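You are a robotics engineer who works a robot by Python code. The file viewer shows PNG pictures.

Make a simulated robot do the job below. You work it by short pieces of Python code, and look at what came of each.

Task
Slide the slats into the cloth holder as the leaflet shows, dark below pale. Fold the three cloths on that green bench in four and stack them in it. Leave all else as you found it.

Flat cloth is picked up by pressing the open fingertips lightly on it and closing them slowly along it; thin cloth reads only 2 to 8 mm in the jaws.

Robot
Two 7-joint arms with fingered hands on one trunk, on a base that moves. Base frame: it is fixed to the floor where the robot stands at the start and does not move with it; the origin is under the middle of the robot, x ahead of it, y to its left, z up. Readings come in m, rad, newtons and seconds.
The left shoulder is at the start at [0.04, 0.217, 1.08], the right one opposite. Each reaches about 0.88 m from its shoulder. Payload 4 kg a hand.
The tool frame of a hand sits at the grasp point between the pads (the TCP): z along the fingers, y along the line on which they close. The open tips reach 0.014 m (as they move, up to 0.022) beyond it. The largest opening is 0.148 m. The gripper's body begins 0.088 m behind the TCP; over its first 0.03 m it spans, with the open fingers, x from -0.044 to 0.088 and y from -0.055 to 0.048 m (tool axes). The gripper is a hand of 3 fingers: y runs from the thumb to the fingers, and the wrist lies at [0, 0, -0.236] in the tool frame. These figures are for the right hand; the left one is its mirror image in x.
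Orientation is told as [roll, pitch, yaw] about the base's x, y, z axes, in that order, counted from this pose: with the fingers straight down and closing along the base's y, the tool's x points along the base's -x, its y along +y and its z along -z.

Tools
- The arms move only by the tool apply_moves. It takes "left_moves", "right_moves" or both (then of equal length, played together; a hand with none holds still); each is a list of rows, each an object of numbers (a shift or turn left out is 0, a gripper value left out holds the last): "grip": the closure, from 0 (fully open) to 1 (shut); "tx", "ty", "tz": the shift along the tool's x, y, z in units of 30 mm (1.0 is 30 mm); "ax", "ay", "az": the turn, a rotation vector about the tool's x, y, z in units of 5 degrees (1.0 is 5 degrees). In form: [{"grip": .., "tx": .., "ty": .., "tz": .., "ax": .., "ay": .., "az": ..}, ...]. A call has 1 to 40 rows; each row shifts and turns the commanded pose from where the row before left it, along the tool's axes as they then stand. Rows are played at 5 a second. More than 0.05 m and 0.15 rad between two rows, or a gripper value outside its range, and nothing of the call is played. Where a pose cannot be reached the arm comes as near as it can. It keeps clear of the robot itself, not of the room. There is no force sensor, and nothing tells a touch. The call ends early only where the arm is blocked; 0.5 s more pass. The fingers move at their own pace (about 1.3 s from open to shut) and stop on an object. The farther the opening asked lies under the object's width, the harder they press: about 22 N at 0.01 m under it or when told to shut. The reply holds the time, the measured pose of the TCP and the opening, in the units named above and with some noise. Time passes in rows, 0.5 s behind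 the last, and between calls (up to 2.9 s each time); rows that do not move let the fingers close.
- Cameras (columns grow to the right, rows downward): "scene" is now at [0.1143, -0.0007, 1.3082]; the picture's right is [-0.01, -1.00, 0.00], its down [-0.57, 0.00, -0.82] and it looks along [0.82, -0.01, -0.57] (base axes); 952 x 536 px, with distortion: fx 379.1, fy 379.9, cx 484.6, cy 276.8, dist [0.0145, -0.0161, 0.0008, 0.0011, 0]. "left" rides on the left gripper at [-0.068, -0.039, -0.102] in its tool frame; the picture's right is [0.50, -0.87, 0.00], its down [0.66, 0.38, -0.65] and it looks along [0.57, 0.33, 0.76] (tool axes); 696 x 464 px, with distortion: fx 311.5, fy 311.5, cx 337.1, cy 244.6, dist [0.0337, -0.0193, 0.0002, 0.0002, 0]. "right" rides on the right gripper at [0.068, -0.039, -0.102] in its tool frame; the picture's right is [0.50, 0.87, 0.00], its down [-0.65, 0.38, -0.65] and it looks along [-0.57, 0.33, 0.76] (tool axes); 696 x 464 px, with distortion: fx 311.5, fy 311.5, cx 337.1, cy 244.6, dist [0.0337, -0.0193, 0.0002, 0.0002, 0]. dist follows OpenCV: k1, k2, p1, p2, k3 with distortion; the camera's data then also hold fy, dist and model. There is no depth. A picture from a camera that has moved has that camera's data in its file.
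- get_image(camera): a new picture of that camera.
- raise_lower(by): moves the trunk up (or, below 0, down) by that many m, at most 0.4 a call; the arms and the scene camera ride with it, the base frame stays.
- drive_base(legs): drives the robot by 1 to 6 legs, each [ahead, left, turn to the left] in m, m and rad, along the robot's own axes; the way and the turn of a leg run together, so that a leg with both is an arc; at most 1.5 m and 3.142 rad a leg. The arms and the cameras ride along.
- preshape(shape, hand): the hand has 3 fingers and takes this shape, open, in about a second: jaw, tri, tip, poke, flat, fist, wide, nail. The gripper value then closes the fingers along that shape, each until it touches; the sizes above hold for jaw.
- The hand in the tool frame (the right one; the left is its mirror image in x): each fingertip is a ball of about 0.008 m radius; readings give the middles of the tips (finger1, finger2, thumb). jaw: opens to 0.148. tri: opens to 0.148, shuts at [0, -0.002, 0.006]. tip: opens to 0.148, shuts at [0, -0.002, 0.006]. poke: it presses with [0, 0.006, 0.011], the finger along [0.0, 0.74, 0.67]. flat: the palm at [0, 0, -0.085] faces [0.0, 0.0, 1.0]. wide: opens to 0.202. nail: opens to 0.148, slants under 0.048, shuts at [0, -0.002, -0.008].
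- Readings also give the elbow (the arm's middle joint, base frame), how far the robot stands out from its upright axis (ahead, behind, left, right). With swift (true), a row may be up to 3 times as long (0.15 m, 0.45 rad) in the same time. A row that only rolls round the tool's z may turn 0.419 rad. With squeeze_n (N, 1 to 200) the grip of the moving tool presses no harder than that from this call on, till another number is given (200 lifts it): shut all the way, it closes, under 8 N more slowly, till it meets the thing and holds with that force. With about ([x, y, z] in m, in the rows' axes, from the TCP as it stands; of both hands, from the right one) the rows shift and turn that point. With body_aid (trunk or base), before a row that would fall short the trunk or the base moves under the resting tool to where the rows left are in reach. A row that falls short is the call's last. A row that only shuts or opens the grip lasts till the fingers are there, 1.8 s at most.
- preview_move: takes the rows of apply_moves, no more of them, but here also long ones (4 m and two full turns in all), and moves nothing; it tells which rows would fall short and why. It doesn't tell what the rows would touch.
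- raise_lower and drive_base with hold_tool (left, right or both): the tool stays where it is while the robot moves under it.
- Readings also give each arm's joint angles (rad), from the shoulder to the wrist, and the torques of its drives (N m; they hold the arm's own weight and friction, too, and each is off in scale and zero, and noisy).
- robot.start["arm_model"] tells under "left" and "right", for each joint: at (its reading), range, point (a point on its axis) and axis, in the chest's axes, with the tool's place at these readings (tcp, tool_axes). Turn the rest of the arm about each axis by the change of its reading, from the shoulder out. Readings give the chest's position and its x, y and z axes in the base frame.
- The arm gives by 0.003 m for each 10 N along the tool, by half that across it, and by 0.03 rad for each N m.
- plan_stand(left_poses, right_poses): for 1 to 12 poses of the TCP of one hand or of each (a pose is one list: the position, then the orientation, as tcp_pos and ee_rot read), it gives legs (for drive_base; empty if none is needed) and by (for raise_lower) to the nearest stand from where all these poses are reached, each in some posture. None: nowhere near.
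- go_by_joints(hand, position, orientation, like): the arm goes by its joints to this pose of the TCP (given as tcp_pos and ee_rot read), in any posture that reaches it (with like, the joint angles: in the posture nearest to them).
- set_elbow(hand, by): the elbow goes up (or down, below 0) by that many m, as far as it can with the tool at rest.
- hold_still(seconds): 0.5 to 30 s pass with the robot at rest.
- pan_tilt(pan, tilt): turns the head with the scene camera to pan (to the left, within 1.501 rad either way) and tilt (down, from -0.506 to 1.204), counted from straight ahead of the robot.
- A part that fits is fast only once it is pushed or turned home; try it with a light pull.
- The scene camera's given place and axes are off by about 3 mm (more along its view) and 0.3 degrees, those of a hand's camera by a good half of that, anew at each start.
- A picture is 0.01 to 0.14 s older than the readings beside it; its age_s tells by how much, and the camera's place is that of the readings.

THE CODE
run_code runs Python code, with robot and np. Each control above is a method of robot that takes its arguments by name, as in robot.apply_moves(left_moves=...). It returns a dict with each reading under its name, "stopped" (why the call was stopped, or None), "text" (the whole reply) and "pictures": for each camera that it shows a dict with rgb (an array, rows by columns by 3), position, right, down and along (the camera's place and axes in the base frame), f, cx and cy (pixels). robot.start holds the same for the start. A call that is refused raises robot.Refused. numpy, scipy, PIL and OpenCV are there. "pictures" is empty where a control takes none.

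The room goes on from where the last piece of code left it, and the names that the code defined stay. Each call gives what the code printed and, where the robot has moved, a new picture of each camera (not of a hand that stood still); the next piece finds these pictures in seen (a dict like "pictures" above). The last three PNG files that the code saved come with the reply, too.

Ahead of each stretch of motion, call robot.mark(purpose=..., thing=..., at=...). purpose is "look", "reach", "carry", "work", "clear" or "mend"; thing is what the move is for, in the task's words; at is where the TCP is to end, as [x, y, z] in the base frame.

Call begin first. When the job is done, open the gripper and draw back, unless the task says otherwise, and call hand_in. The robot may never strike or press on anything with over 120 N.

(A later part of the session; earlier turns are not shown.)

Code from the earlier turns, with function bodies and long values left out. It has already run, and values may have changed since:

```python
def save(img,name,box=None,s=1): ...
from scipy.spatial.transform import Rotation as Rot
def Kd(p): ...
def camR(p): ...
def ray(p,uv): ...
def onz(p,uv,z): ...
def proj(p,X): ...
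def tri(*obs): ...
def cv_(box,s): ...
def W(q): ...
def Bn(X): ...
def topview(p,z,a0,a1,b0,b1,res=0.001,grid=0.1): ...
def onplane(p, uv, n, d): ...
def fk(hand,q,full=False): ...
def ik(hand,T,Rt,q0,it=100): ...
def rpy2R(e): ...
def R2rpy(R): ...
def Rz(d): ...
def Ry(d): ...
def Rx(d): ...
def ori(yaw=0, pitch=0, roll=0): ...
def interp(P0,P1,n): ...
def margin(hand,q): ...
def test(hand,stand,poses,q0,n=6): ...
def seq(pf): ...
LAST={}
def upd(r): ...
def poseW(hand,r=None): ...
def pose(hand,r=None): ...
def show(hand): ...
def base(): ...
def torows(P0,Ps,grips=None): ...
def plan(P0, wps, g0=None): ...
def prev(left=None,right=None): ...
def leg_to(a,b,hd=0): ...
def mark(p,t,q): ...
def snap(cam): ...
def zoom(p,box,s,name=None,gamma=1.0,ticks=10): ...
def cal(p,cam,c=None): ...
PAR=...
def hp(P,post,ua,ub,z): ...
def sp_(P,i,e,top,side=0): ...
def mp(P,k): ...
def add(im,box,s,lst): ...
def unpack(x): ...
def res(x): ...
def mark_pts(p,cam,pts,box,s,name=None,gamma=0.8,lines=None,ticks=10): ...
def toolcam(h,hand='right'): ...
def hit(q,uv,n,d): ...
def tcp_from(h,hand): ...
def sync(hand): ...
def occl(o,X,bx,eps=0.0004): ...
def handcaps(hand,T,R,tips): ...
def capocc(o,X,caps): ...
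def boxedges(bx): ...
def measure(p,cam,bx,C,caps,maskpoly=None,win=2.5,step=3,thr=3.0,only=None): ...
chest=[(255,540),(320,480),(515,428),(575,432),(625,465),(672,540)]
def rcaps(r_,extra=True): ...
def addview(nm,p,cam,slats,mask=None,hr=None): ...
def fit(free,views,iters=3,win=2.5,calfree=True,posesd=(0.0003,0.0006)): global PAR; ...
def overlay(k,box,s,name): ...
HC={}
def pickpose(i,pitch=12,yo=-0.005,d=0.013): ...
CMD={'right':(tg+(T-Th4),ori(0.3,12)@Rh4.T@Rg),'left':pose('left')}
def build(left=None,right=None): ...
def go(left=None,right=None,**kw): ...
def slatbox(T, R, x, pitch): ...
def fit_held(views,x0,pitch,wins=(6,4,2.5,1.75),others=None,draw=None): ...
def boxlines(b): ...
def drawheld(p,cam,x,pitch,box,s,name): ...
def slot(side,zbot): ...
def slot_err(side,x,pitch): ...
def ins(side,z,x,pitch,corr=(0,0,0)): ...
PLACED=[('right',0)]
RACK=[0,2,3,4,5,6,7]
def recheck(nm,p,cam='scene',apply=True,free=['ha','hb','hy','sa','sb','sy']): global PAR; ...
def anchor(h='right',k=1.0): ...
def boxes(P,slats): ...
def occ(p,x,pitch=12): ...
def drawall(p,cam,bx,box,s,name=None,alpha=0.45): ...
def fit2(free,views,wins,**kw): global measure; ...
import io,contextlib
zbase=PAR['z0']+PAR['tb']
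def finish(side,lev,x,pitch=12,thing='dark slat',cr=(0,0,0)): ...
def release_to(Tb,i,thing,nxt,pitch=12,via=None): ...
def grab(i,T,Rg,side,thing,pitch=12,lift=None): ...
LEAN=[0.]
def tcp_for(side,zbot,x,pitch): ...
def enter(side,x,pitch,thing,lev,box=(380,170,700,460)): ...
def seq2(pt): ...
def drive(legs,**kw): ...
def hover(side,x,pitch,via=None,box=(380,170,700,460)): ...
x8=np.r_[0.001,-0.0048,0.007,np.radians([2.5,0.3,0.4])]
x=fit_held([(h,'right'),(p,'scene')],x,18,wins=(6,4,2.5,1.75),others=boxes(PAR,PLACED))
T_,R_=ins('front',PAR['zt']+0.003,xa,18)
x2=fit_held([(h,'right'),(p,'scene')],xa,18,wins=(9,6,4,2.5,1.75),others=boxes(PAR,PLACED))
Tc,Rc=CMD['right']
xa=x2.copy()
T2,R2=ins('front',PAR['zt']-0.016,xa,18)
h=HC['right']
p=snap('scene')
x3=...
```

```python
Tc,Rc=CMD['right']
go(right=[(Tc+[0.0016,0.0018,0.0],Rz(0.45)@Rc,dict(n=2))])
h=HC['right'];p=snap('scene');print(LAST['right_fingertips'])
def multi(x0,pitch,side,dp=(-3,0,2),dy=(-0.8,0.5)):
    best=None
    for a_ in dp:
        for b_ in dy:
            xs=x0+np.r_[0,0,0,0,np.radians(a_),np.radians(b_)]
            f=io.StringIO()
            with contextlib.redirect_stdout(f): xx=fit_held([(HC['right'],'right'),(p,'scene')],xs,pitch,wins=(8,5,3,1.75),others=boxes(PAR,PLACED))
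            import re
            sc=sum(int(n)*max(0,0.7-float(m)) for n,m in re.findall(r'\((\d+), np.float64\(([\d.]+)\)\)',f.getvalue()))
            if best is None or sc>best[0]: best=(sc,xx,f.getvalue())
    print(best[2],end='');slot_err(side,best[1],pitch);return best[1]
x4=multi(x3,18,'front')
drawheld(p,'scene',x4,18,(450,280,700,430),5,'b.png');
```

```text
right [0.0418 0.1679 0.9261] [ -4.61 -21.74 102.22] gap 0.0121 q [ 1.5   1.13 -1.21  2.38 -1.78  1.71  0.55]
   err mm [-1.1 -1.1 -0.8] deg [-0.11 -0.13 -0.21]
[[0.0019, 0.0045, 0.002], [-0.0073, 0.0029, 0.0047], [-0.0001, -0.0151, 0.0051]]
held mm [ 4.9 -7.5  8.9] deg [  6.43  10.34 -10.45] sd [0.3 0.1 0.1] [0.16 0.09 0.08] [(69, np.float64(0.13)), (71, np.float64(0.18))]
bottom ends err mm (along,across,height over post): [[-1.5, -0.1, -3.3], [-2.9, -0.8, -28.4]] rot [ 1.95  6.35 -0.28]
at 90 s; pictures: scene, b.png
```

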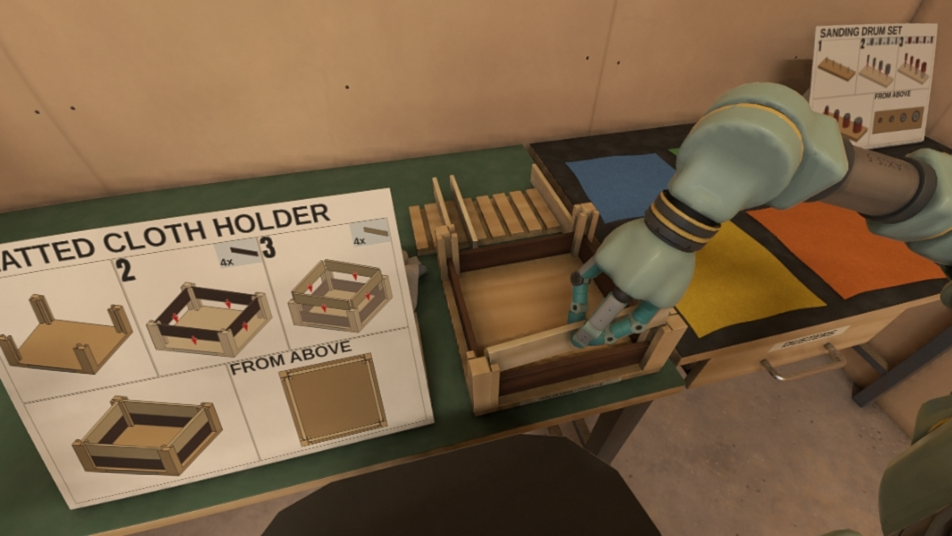

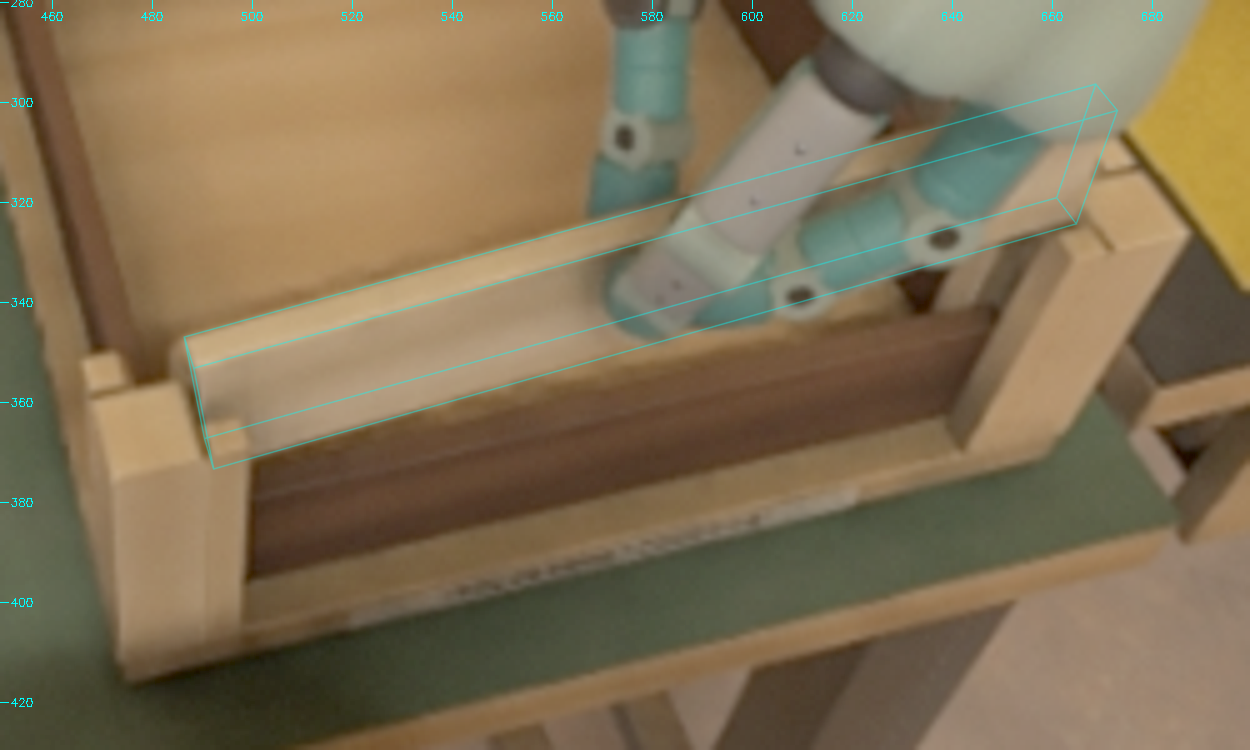

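```python
Tc,Rc=CMD['right']
Rt=Rot.from_rotvec(slot('front',0)[1][:,1]*np.radians(-2.5)).as_matrix()
print(np.degrees(R2rpy(Rt@Rc)))
go(right=[(Tc+[0.0002,0.0012,0.004],Rt@Rc,dict(n=3))])
h=HC['right'];p=snap('scene');print(LAST['right_fingertips'])
x5=multi(x4,18,'front',dp=(-3,-1,1))
drawheld(p,'scene',x5,18,(450,280,700,430),5,'b.png');
```

```text
[ -5.0697 -24.32   102.6129]
right [0.0424 0.1684 0.9305] [ -5.13 -24.12 102.86] gap 0.012 q [ 1.48  1.15 -1.18  2.37 -1.74  1.68  0.53]
   err mm [-0.7 -1.8 -0.4] deg [-0.19 -0.1   0.22]
[[0.0019, 0.0045, 0.002], [-0.0075, 0.0025, 0.0057], [-0.0001, -0.0151, 0.0051]]
held mm [ 5.  -7.1  8.4] deg [  5.7    8.52 -10.72] sd [0.3 0.1 0.1] [0.14 0.11 0.08] [(62, np.float64(0.17)), (75, np.float64(0.16))]
bottom ends err mm (along,across,height over post): [[1.5, -1.1, -7.9], [1.3, -1.1, -16.0]] rot [ 1.41  2.05 -0.03]
at 91 s; pictures: scene, right, b.png
```

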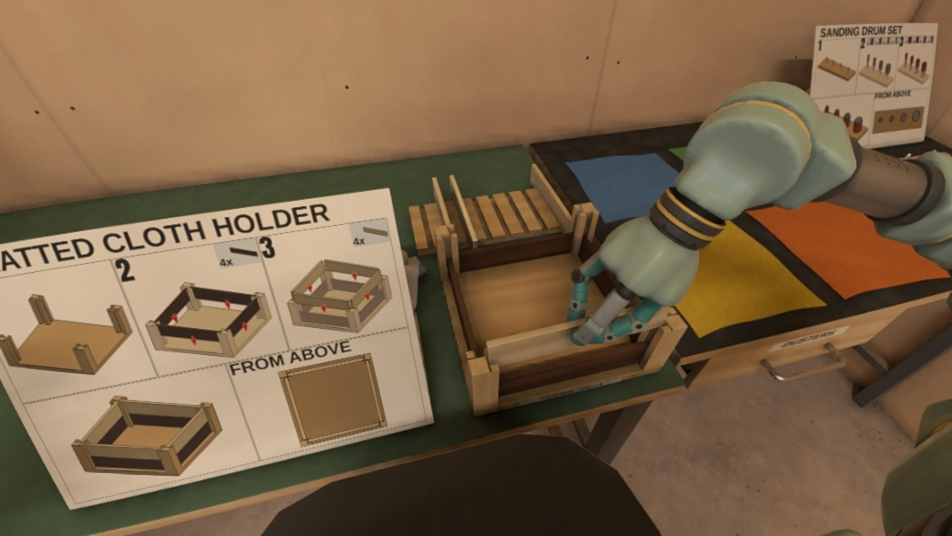

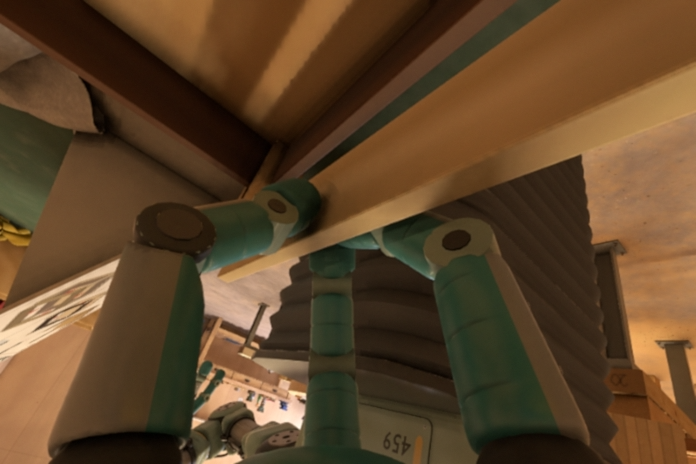

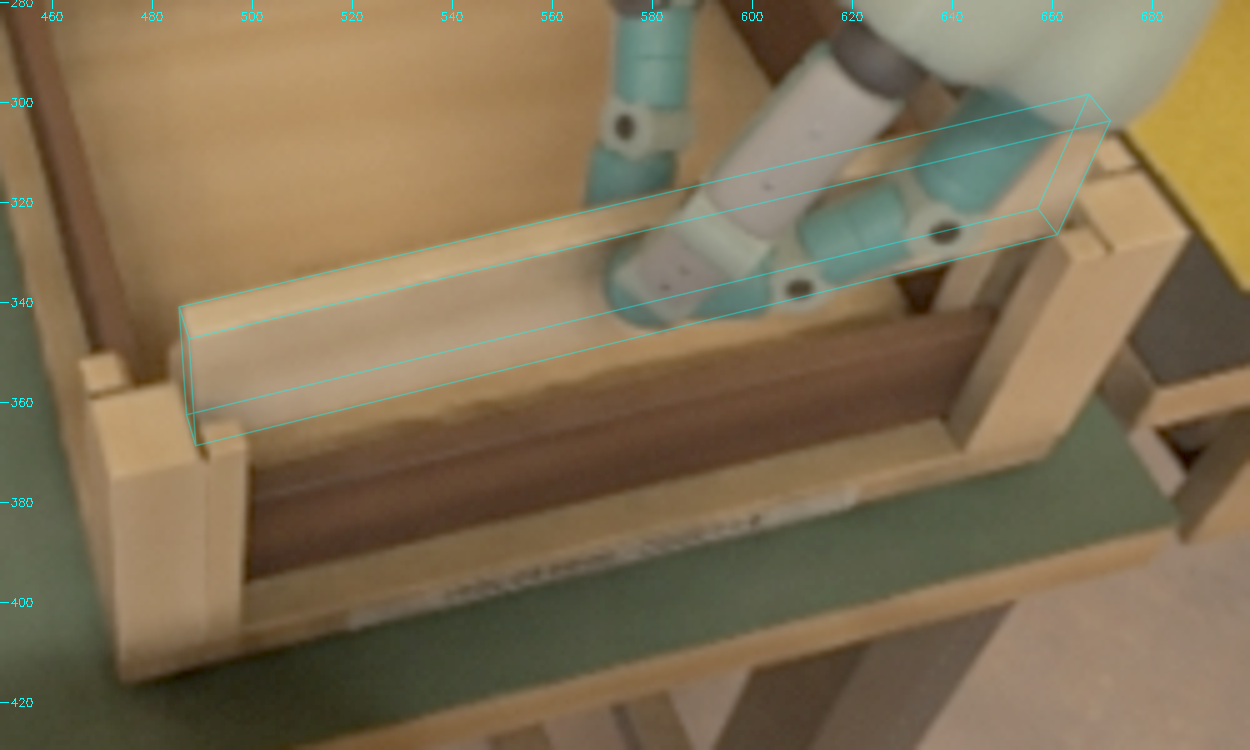

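```python
def recheck(nm,p,cam='scene',apply=True,free=['ha','hb','hy','sa','sb','sy'],extra=[]):
    global PAR
    addview(nm,p,cam,RACK+PLACED+extra,[chest] if cam=='scene' else None);old=dict(PAR)
    with contextlib.redirect_stdout(io.StringIO()): fit(free,[nm],2,2.5,calfree=False,posesd=(1e-5,1e-5))
    print('shift mm/mrad',{k:round(float(PAR[k]-old[k])*1e3,1) for k in free})
    if not apply: PAR=old
recheck('chk',p,free=['ha','hb','hy'],extra=[occ(p,x5,18)])
E=slot_err('front',x5,18)
anchor(k=0.6)
r=prev(right=[(*ins('front',zbase+PAR['H'],x5,18),dict(v=0.02))])
Tb,ok=finish('front',1,x5,18,'pale slat')
p=snap('scene');zoom(p,(450,280,700,430),5,'b.png',0.8);
```

```text
shift mm/mrad {'ha': 0.1, 'hb': 0.0, 'hy': -0.2}
bottom ends err mm (along,across,height over post): [[1.4, -0.9, -7.9], [1.3, -0.9, -16.0]] rot [ 1.41  2.05 -0.03]
2 rows: every row is in reach
right fingertips at the last pose, as now bent (base frame): [[0.549, -0.081, 0.888], [0.555, -0.073, 0.89], [0.569, -0.086, 0.888]]
right [0.0417 0.165  0.8932] [ -6.4  -25.88 103.65] gap 0.0126 q [ 1.36  1.2  -1.21  2.39 -1.79  1.55  0.5 ]
   err mm [ 0.5 -0.7  2.9] deg [-0.07 -0.32  0.24]
held mm [ 5.  -5.4  8.6] deg [  4.54   8.55 -10.85] sd [0.7 0.2 0.2] [0.15 0.1  0.08] [(65, np.float64(0.09)), (62, np.float64(0.12))]
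bottom ends err mm (along,across,height over post): [[-1.0, 0.0, -49.1], [-1.0, 0.2, -49.1]] rot [-0.45 -0.02  0.03]
over seat [0.0019 0.0019]
at 93 s; pictures: scene, right, b.png
```

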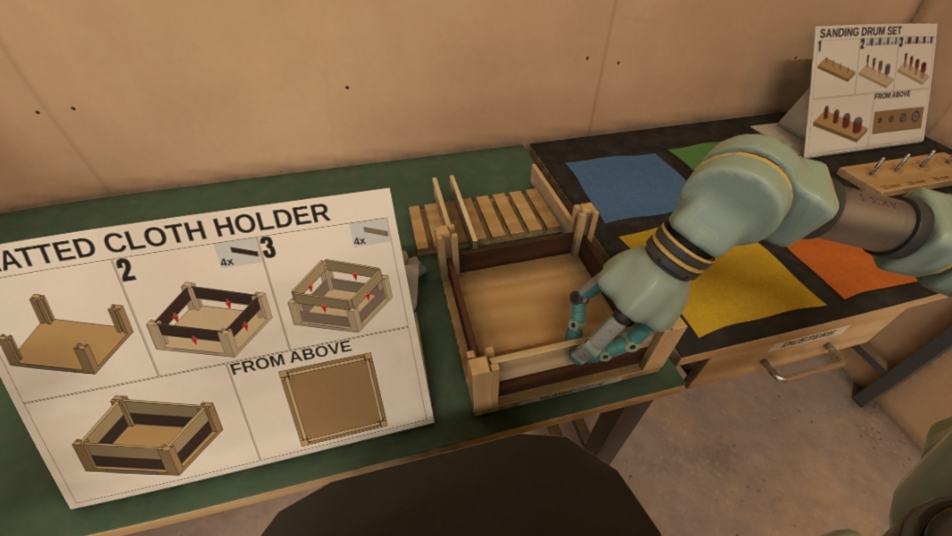

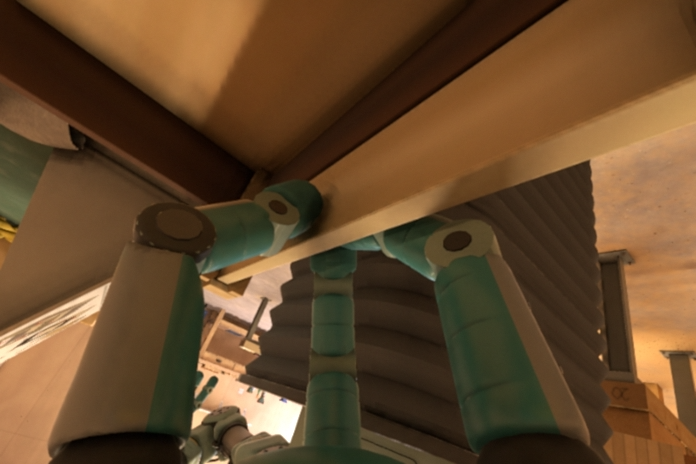

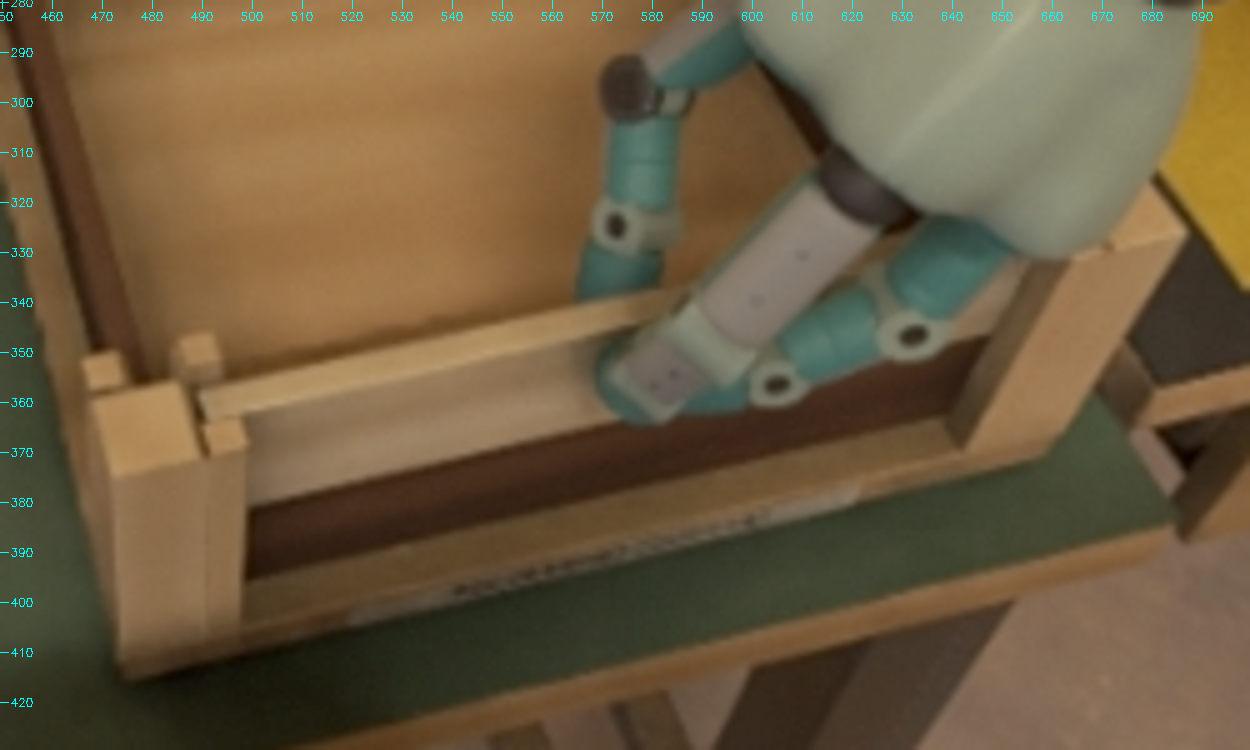

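```python
PLACED.append(('front',1))
def release_to(Tb,i,thing,nxt,pitch=12,via=None,g=0.815):
    mark("clear",thing,Tb+[0,0,0.06])
    go(right=[(None,None,dict(n=1,g=g))])
    T,Rg=pickpose(i,pitch);mark("reach",nxt,T)
    w=[([Tb[0],Tb[1],Tb[2]+0.045],None,dict(n=2))]+(via or [])+[(T+[0,0,0.04],Rg,dict(v=0.04,w=0.14,g=0.815,ramp=False))]
    r=prev(right=w)
    if 'every row' in r['text']: go(right=w)
    return T,Rg
T,Rg=release_to(Tb,0,'pale slat','pale slat',17,via=[([0.33,0.08,0.955],ori(8,17),dict(v=0.045,w=0.14))],g=0.76)
p=snap('scene');recheck('chk',p,apply=False)
```

```text
right [0.0412 0.1668 0.8889] [ -6.16 -25.98 103.62] gap 0.0349 q [ 1.35  1.2  -1.22  2.39 -1.79  1.55  0.5 ]
   err mm [ 0.   1.1 -1.4] deg [-0.03 -0.08  0.32]
18 rows: every row is in reach
right fingertips at the last pose, as now bent (base frame): [[0.814, -0.365, 0.875], [0.848, -0.386, 0.886], [0.81, -0.409, 0.88]]
right [0.4306 0.0551 0.8859] [  0.2  -16.89   0.56] gap 0.0281 q [ 1.56  0.49 -1.35  0.78 -2.33  1.7   1.33]
   err mm [-0.6  0.4  1. ] deg [0.19 0.11 0.31]
shift mm/mrad {'ha': -0.2, 'hb': -0.3, 'hy': -0.1, 'sa': 0.7, 'sb': -0.1, 'sy': 0.3}
at 98 s; pictures: scene, right
```

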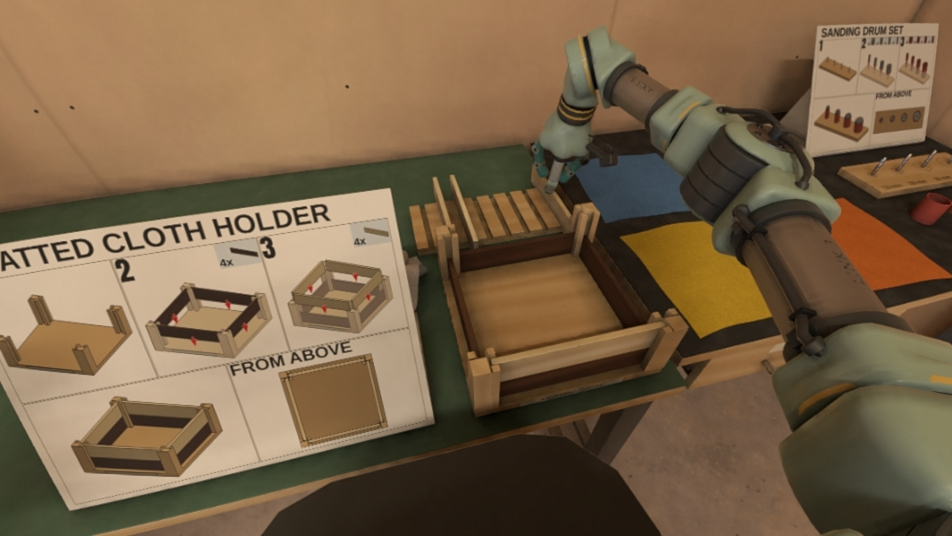

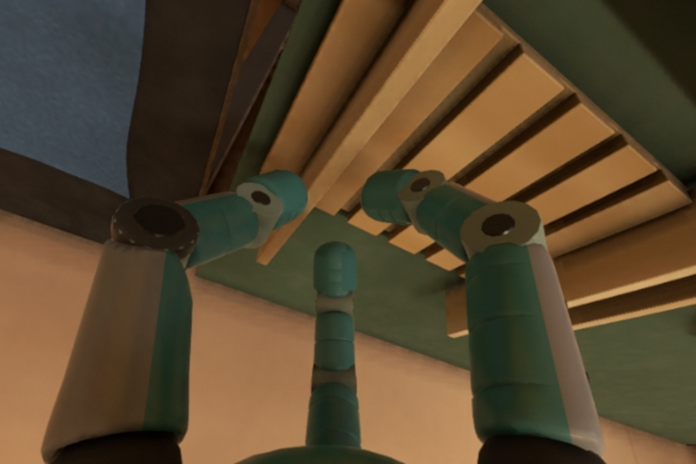

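```python
def grab(i,T,Rg,side,thing,pitch=12,lift=None,g=0.945):
    anchor(k=0.7)
    go(right=[(T,Rg,dict(n=3)),(None,None,dict(n=1,g=g))]);print(LAST['right_fingertips'])
    mark("carry",thing,tcp_for(side,zbase+PAR['H'],x8,pitch)[0])
    go(right=[(T+[0,0,0.02],None,dict(n=2)),(T+(lift if lift is not None else [0,0,0.125]),None,dict(n=3))])
    RACK.remove(i)
    h=HC['right'];p=snap('scene');print(LAST['right_fingertips'])
    x=fit_held([(h,'right'),(p,'scene')],x8+[0,0,0.001,-0.02,0,0],pitch,wins=(9,6,4,2.5,1.75))
    drawheld(h,'right',x,pitch,(220,0,600,345),2,'a.png')
    return x
x=grab(0,T,Rg,'right','pale slat',17)
```

```text
right [0.4322 0.0553 0.8448] [  0.1  -17.07   0.49] gap 0.0137 q [ 1.48  0.49 -1.34  0.79 -2.33  1.63  1.37]
   err mm [ 1.   0.6 -0. ] deg [ 0.09 -0.07  0.22]
[[0.0056, 0.0053, 0.0036], [-0.0062, 0.005, 0.003], [0.001, -0.0132, 0.0052]]
right [0.4323 0.055  0.9694] [  0.07 -17.11   0.62] gap 0.0137 q [ 1.72  0.44 -1.41  0.66 -2.3   1.83  1.2 ]
   err mm [ 1.1  0.3 -0.5] deg [ 0.07 -0.11  0.34]
[[0.0067, 0.0056, 0.002], [-0.0062, 0.005, 0.003], [0.001, -0.0132, 0.0052]]
held mm [ 0.7 -4.6  7.5] deg [ 2.32 -0.04  0.33] sd [0.5 0.1 0.1] [0.1  0.11 0.04] [(97, np.float64(0.11)), (95, np.float64(0.16))]
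at 103 s; pictures: scene, right, a.png
```

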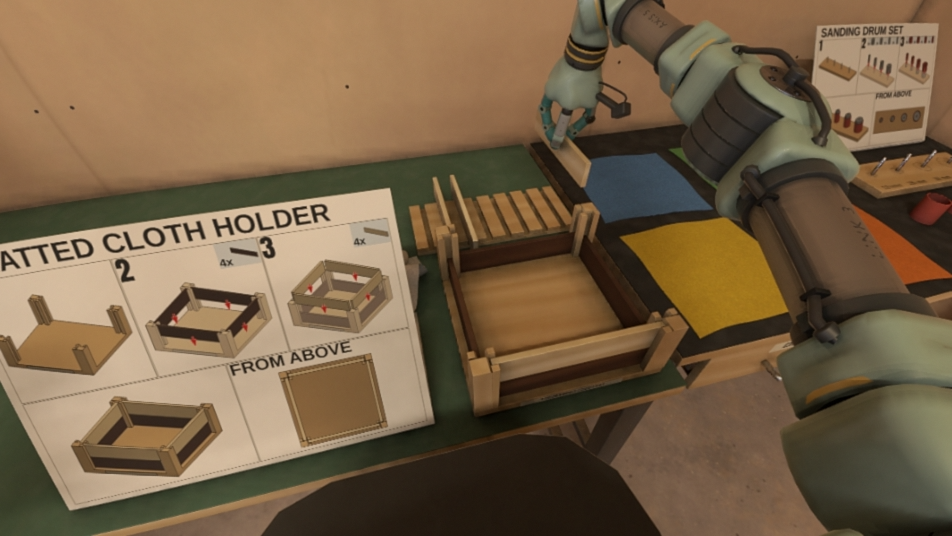

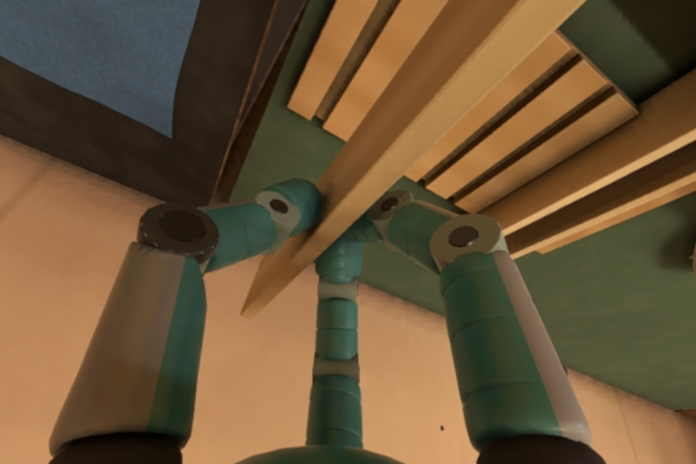

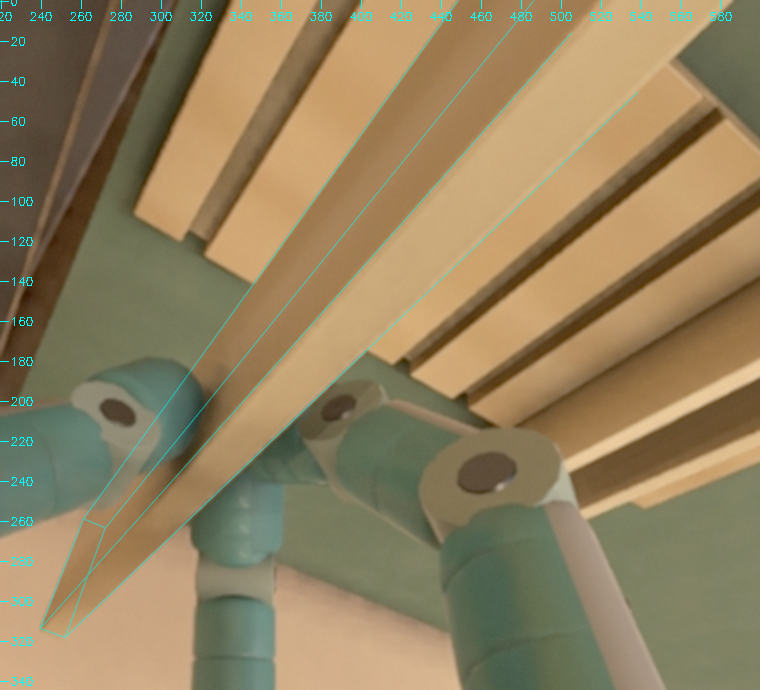

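```python
xl=x;anchor(k=0.5);LEAN[0]=0.5
x=hover('right',xl,17,box=(500,160,760,400))
```

```text
9 rows: every row is in reach
right fingertips at the last pose, as now bent (base frame): [[0.598, -0.237, 0.948], [0.607, -0.244, 0.952], [0.593, -0.258, 0.949]]
right [0.1667 0.0544 0.9515] [ -1.97 -16.93   0.71] gap 0.0137 q [ 1.67  1.09 -1.34  2.14 -2.35  2.09  1.88]
   err mm [-0.9  0.9 -0.8] deg [-0.07  0.02  0.16]
bottom ends err mm (along,across,height over post): [[-0.9, 0.5, 7.2], [-0.9, 1.1, 7.1]] rot [0.43 0.02 0.16]
held mm [ 1.4 -5.2  8.9] deg [2.94 0.04 0.53] sd [0.2 0.1 0.1] [0.1  0.08 0.03] [(95, np.float64(0.16)), (107, np.float64(0.11))]
bottom ends err mm (along,across,height over post): [[-0.2, 0.1, 8.8], [-0.2, 1.5, 8.3]] rot [1.05 0.11 0.35]
at 106 s; pictures: scene, right, a.png, b.png
```

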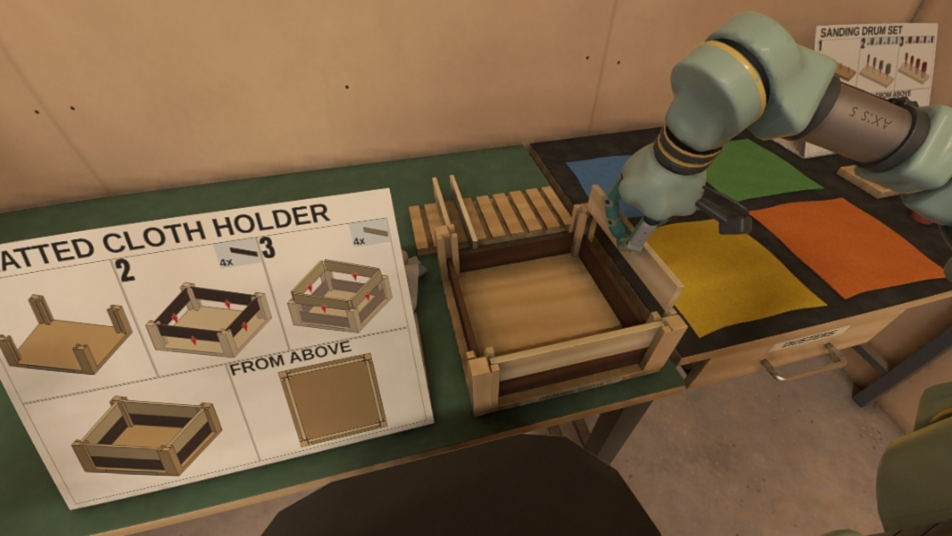

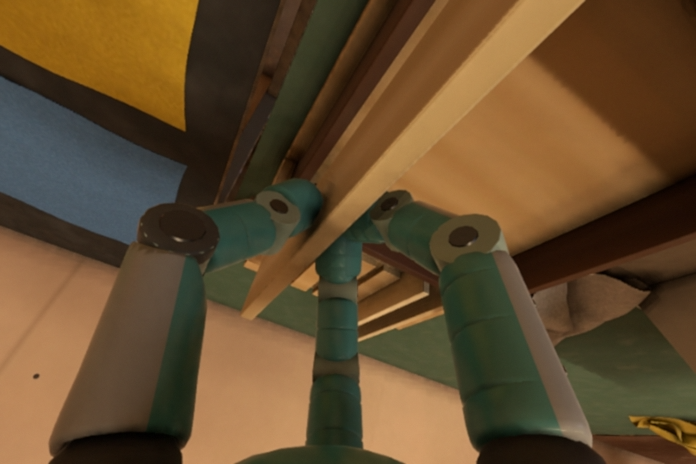

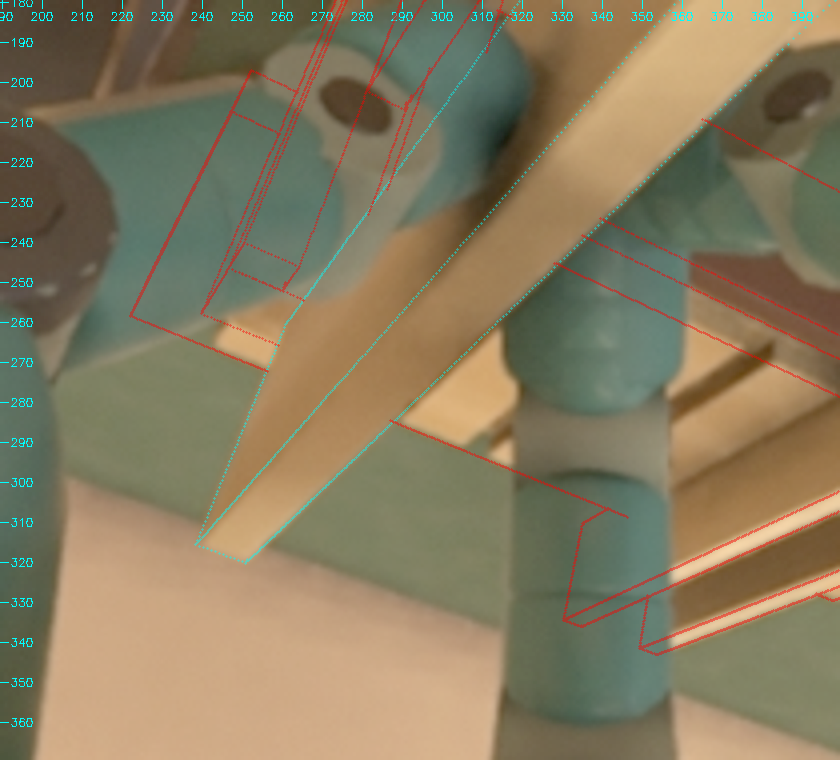

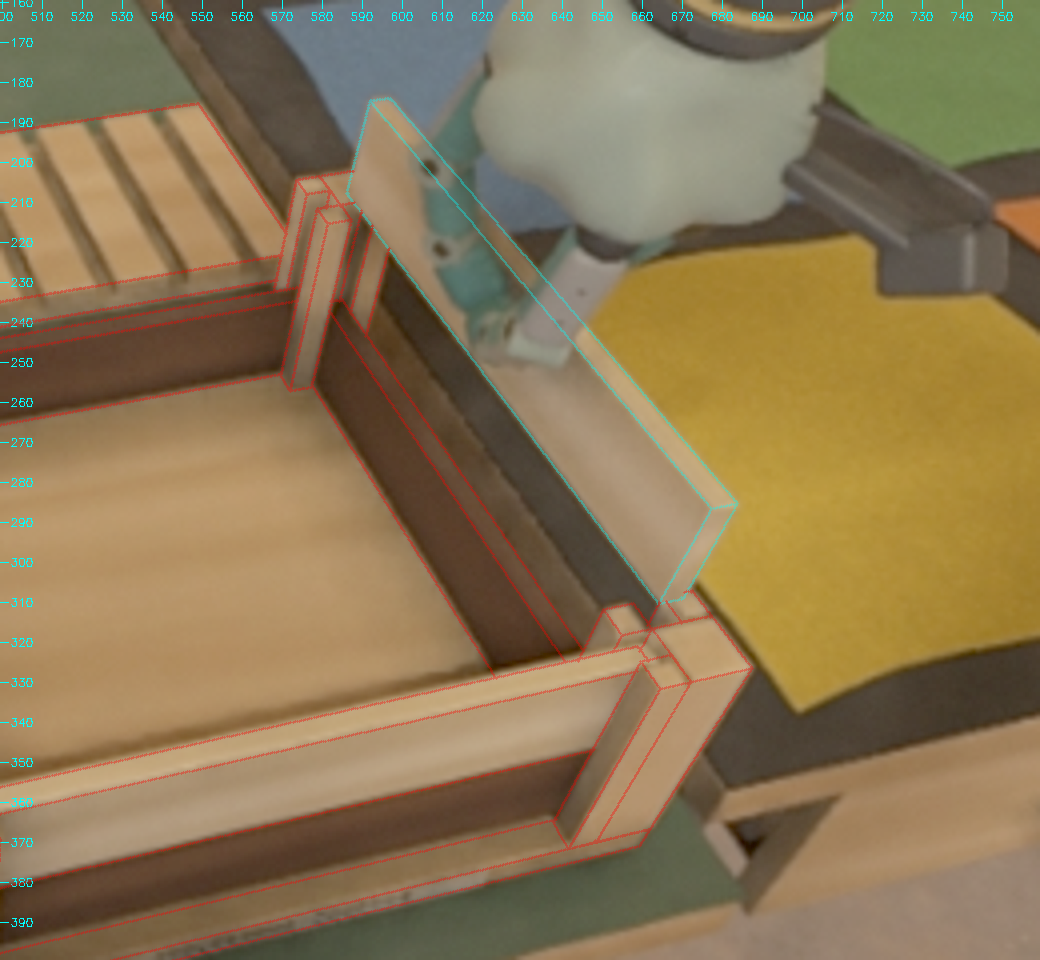

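```python
def anchor(h='right',k=1.0):
    T,R=pose(h);Tc,Rc=CMD[h];rv=Rot.from_matrix(R@Rc.T).as_rotvec();CMD[h]=(Tc+k*(T-Tc),Rot.from_rotvec(rv*k).as_matrix()@Rc)
xm=0.3*xl+0.7*x
x2,ok=enter('right',xm,17,'pale slat',1);print(ok)
if ok:
    anchor(k=0.5);Tb,ok=finish('right',1,xm,17,'pale slat');print(ok)
```

```text
right [0.1677 0.0531 0.9305] [ -2.   -17.05   0.69] gap 0.0137 q [ 1.61  1.1  -1.34  2.15 -2.37  2.04  1.92]
   err mm [ 0.5 -0.7  1.2] deg [ 0.34 -0.04  0.26]
held mm [ 1.1 -4.8  8. ] deg [ 2.59 -0.08  0.42] sd [0.3 0.1 0.1] [0.1  0.1  0.04] [(94, np.float64(0.17)), (93, np.float64(0.18))]
bottom ends err mm (along,across,height over post): [[0.6, -0.8, -13.7], [0.6, 0.0, -13.1]] rot [ 0.68 -0.14  0.21]
True
right [0.168  0.0545 0.8939] [ -2.43 -16.91   0.34] gap 0.0138 q [ 1.52  1.11 -1.36  2.18 -2.42  1.97  1.97]
   err mm [0.8 0.7 2.6] deg [-0.07  0.1  -0.21]
held mm [-3.1 -5.5 10.1] deg [2.86 0.12 0.76] sd [1.2 0.1 0.2] [0.12 0.12 0.05] [(101, np.float64(0.39)), (69, np.float64(0.17))]
bottom ends err mm (along,across,height over post): [[-3.6, 0.2, -47.4], [-3.6, 0.5, -48.2]] rot [0.54 0.2  0.08]
over seat [0.0036 0.0028]
True
at 109 s; pictures: scene, right
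```

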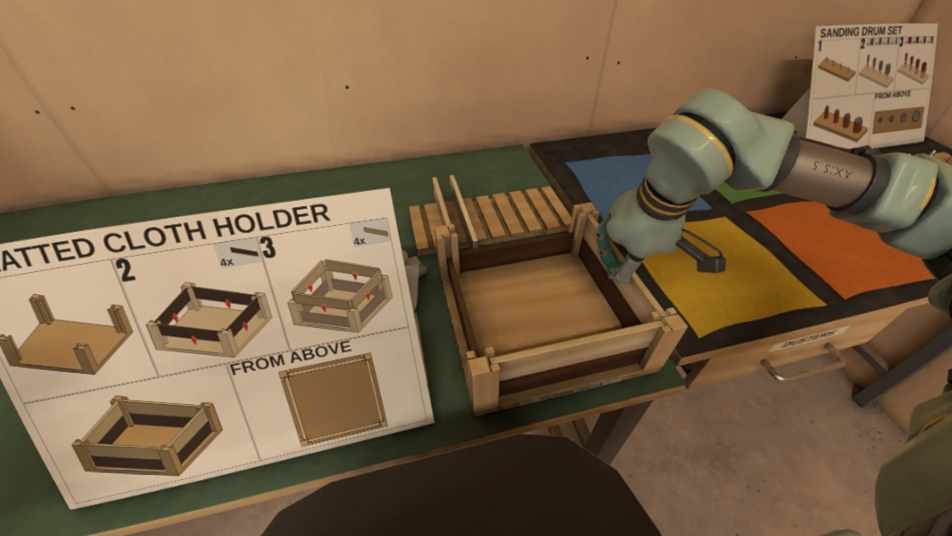

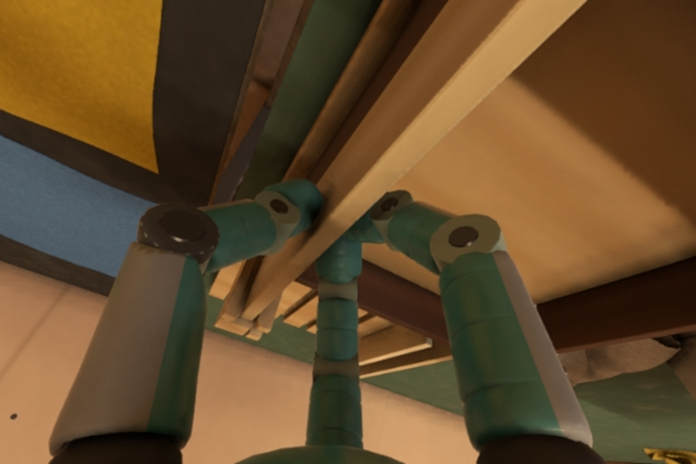

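```python
PLACED.append(('right',1))
T,Rg=release_to(Tb,6,'pale slat','pale slat',18,via=[([0.33,0.22,0.95],ori(0,18),dict(v=0.045))])
p=snap('scene');recheck('chk',p,apply=False,free=['ha','hb','hy'])
if np.linalg.norm(pose('right')[0]-T-[0,0,0.04])<0.005:
    x=grab(6,T,Rg,'left','pale slat',18)
```

```text
right [0.1674 0.053  0.8917] [ -2.61 -16.99   0.39] gap 0.0277 q [ 1.52  1.11 -1.36  2.18 -2.42  1.97  1.97]
   err mm [ 0.3 -0.8  0.4] deg [-0.25  0.01 -0.22]
12 rows: every row is in reach
right fingertips at the last pose, as now bent (base frame): [[0.937, -0.179, 0.876], [0.964, -0.196, 0.886], [0.934, -0.214, 0.88]]
right [0.4317 0.2815 0.8832] [ -0.41 -17.8    0.15] gap 0.0275 q [ 1.56  0.1  -1.37  0.75 -2.45  1.74  1.67]
   err mm [ 1.8 -1.1 -1.6] deg [-0.39  0.2  -0.28]
shift mm/mrad {'ha': -0.1, 'hb': -0.4, 'hy': -0.3}
right [0.4287 0.2807 0.8464] [  0.15 -18.08   0.  ] gap 0.0134 q [ 1.49  0.12 -1.36  0.78 -2.46  1.67  1.73]
   err mm [-1.2 -1.9  1.6] deg [ 0.14 -0.08 -0.25]
[[0.0063, 0.006, 0.0027], [-0.0053, 0.0061, 0.0032], [0.0002, -0.0144, 0.0048]]
right [0.4276 0.2821 0.9716] [  0.18 -18.02   0.07] gap 0.0128 q [ 1.72  0.08 -1.4   0.67 -2.39  1.86  1.56]
   err mm [-2.3 -0.5  1.8] deg [ 0.17 -0.02 -0.18]
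[[0.0063, 0.0062, 0.0026], [-0.0053, 0.0061, 0.0032], [0.0002, -0.0144, 0.0048]]
held mm [ 1.7 -5.3  7.2] deg [2.88 0.85 1.34] sd [1.1 0.1 0.2] [0.11 0.15 0.06] [(91, np.float64(0.12)), (88, np.float64(0.16))]
at 118 s; pictures: scene, right, a.png
```

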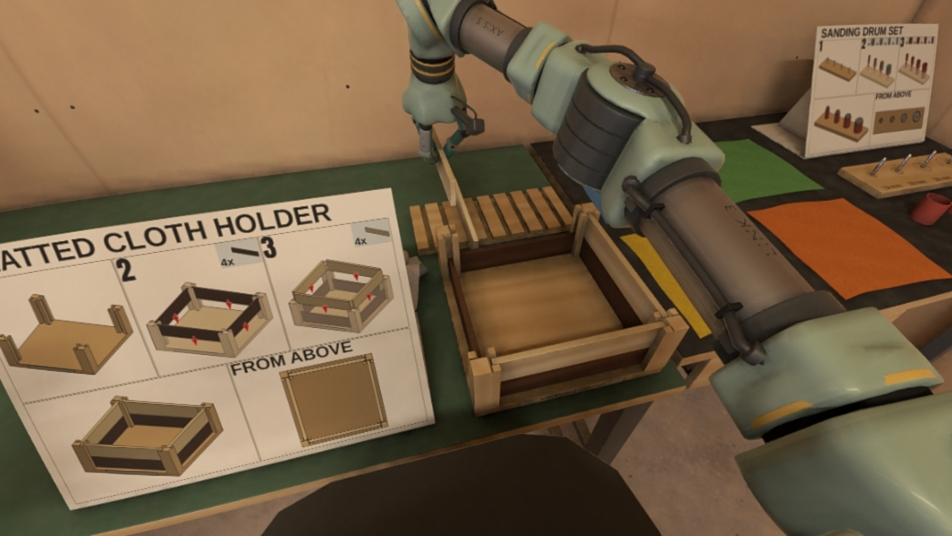

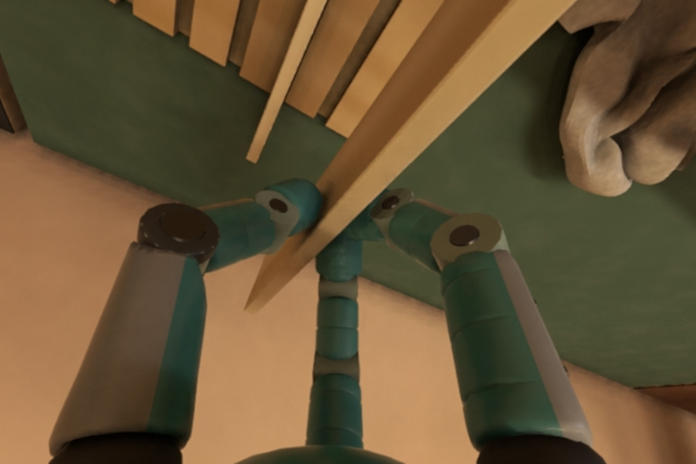

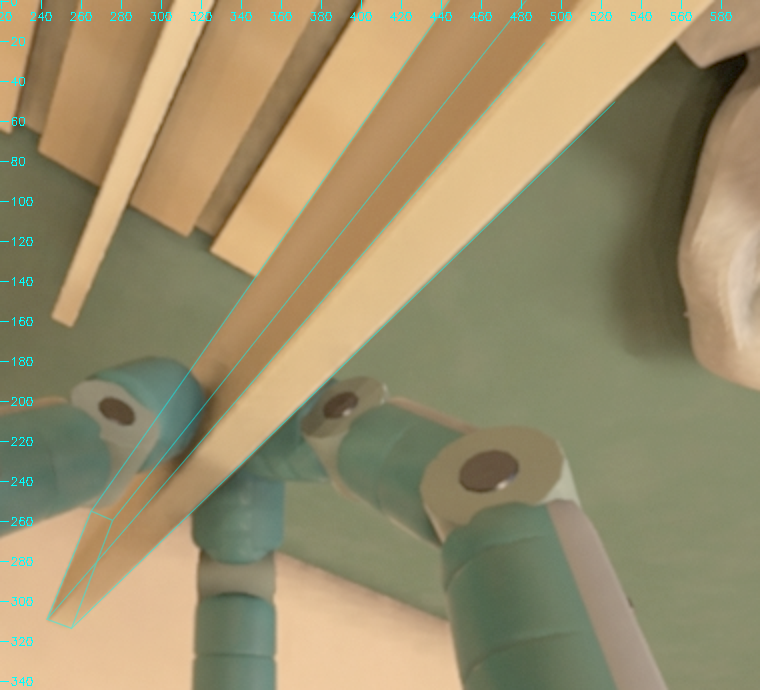

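```python
xl=x;anchor(k=0.5);LEAN[0]=1.2
T1,R1=tcp_for('left',PAR['zt']+0.008,x,18)
x=hover('left',xl,18,via=[([0.32,0.29,0.97],R1,dict(v=0.04))],box=(400,170,600,400))
```

```text
9 rows: every row is in reach
right fingertips at the last pose, as now bent (base frame): [[0.728, -0.033, 0.948], [0.738, -0.038, 0.952], [0.722, -0.053, 0.948]]
right [0.165  0.2962 0.9524] [ -1.61 -19.06  -0.48] gap 0.0128 q [ 1.68  0.42 -1.35  2.1  -2.52  2.28  2.4 ]
   err mm [-0.5 -1.1 -0.2] deg [ 0.15 -0.22  0.04]
bottom ends err mm (along,across,height over post): [[-0.4, -1.1, 7.3], [-0.4, -0.9, 8.2]] rot [ 1.34 -0.22  0.04]
held mm [ 0.8 -5.2  7. ] deg [2.98 0.25 1.34] sd [0.6 0.1 0.2] [0.1  0.12 0.04] [(101, np.float64(0.16)), (73, np.float64(0.12))]
bottom ends err mm (along,across,height over post): [[-0.8, -0.9, 5.9], [-0.8, -0.7, 9.2]] rot [ 1.44 -0.81  0.06]
at 120 s; pictures: scene, right, a.png, b.png
```

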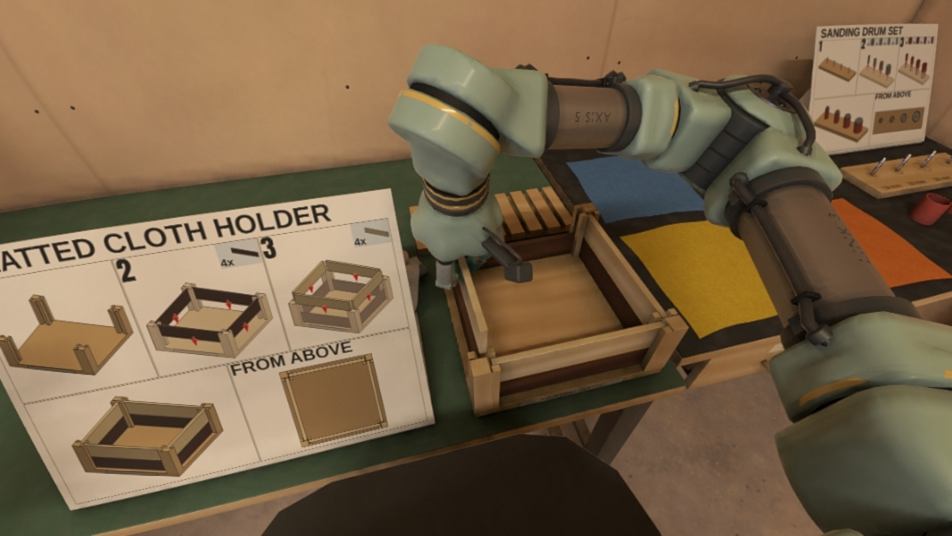

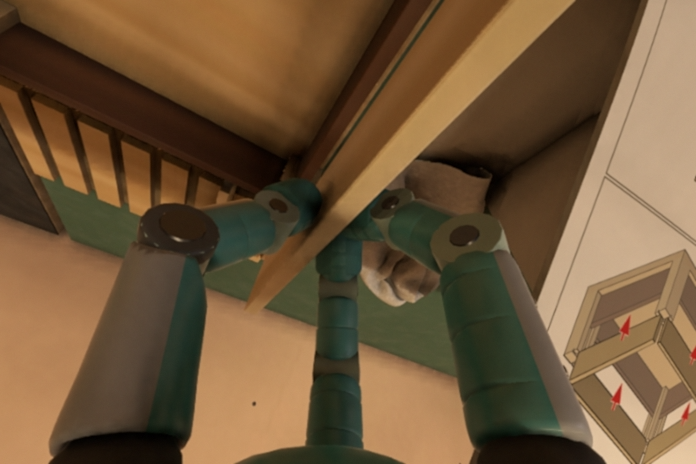

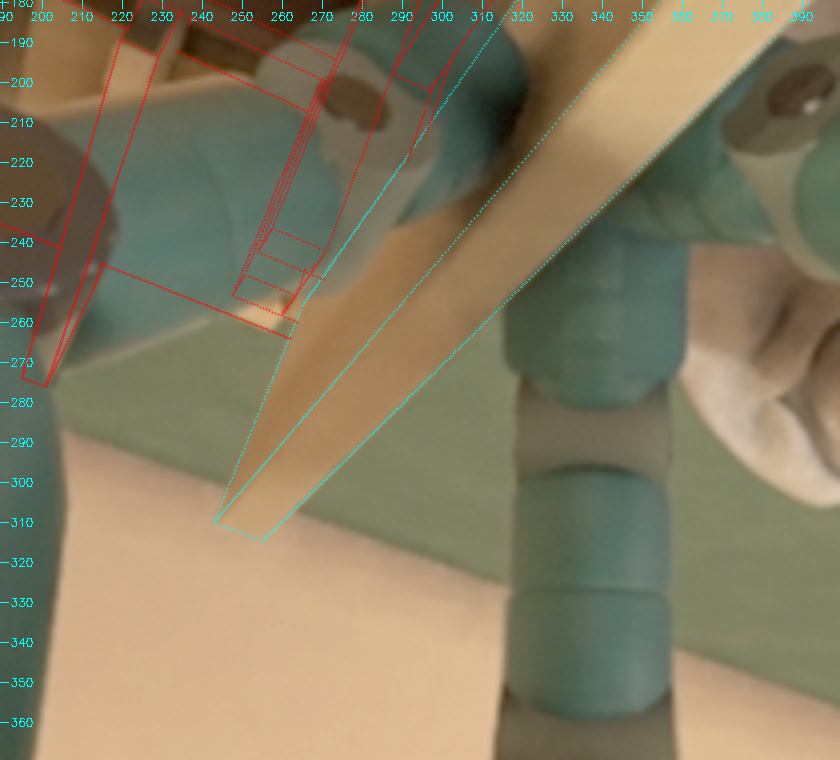

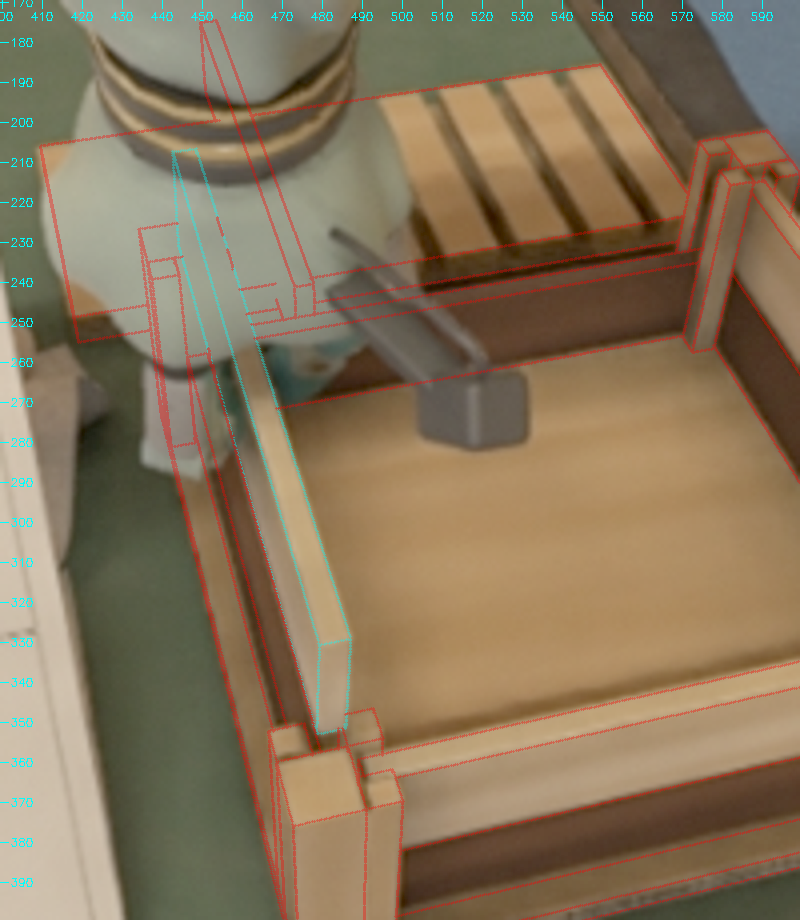

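```python
xm=0.35*xl+0.65*x
x2,ok=enter('left',xm,18,'pale slat',1);print(ok)
if ok:
    anchor(k=0.5);Tb,ok=finish('left',1,xm,18,'pale slat',cr=(0,0,0.0005));print(ok)
```

```text
right [0.1673 0.2972 0.932 ] [ -2.15 -18.44  -0.11] gap 0.0128 q [ 1.64  0.41 -1.38  2.09 -2.54  2.25  2.41]
   err mm [ 1.3 -0.   1.3] deg [-0.3   0.02  0.24]
held mm [ 1.2 -5.1  6.7] deg [2.53 0.13 1.33] sd [0.9 0.1 0.2] [0.12 0.14 0.06] [(97, np.float64(0.2)), (73, np.float64(0.17))]
bottom ends err mm (along,across,height over post): [[1.6, -0.8, -13.7], [1.6, 0.1, -12.5]] rot [ 0.48 -0.3   0.24]
True
right [0.1658 0.299  0.8995] [ -1.56 -18.89  -0.38] gap 0.0135 q [ 1.57  0.42 -1.41  2.12 -2.61  2.21  2.45]
   err mm [-0.2  1.7  6.3] deg [ 0.25 -0.44  0.16]
held mm [-1.8 -6.6  7.2] deg [2.31 0.97 1.84] sd [0.8 0.1 0.2] [0.16 0.14 0.06] [(42, np.float64(0.3)), (52, np.float64(0.18))]
bottom ends err mm (along,across,height over post): [[-3.3, -1.2, -44.9], [-3.3, 1.4, -45.3]] rot [0.81 0.09 0.66]
over seat [0.0061 0.0057]
False
at 122 s; pictures: scene, right
```

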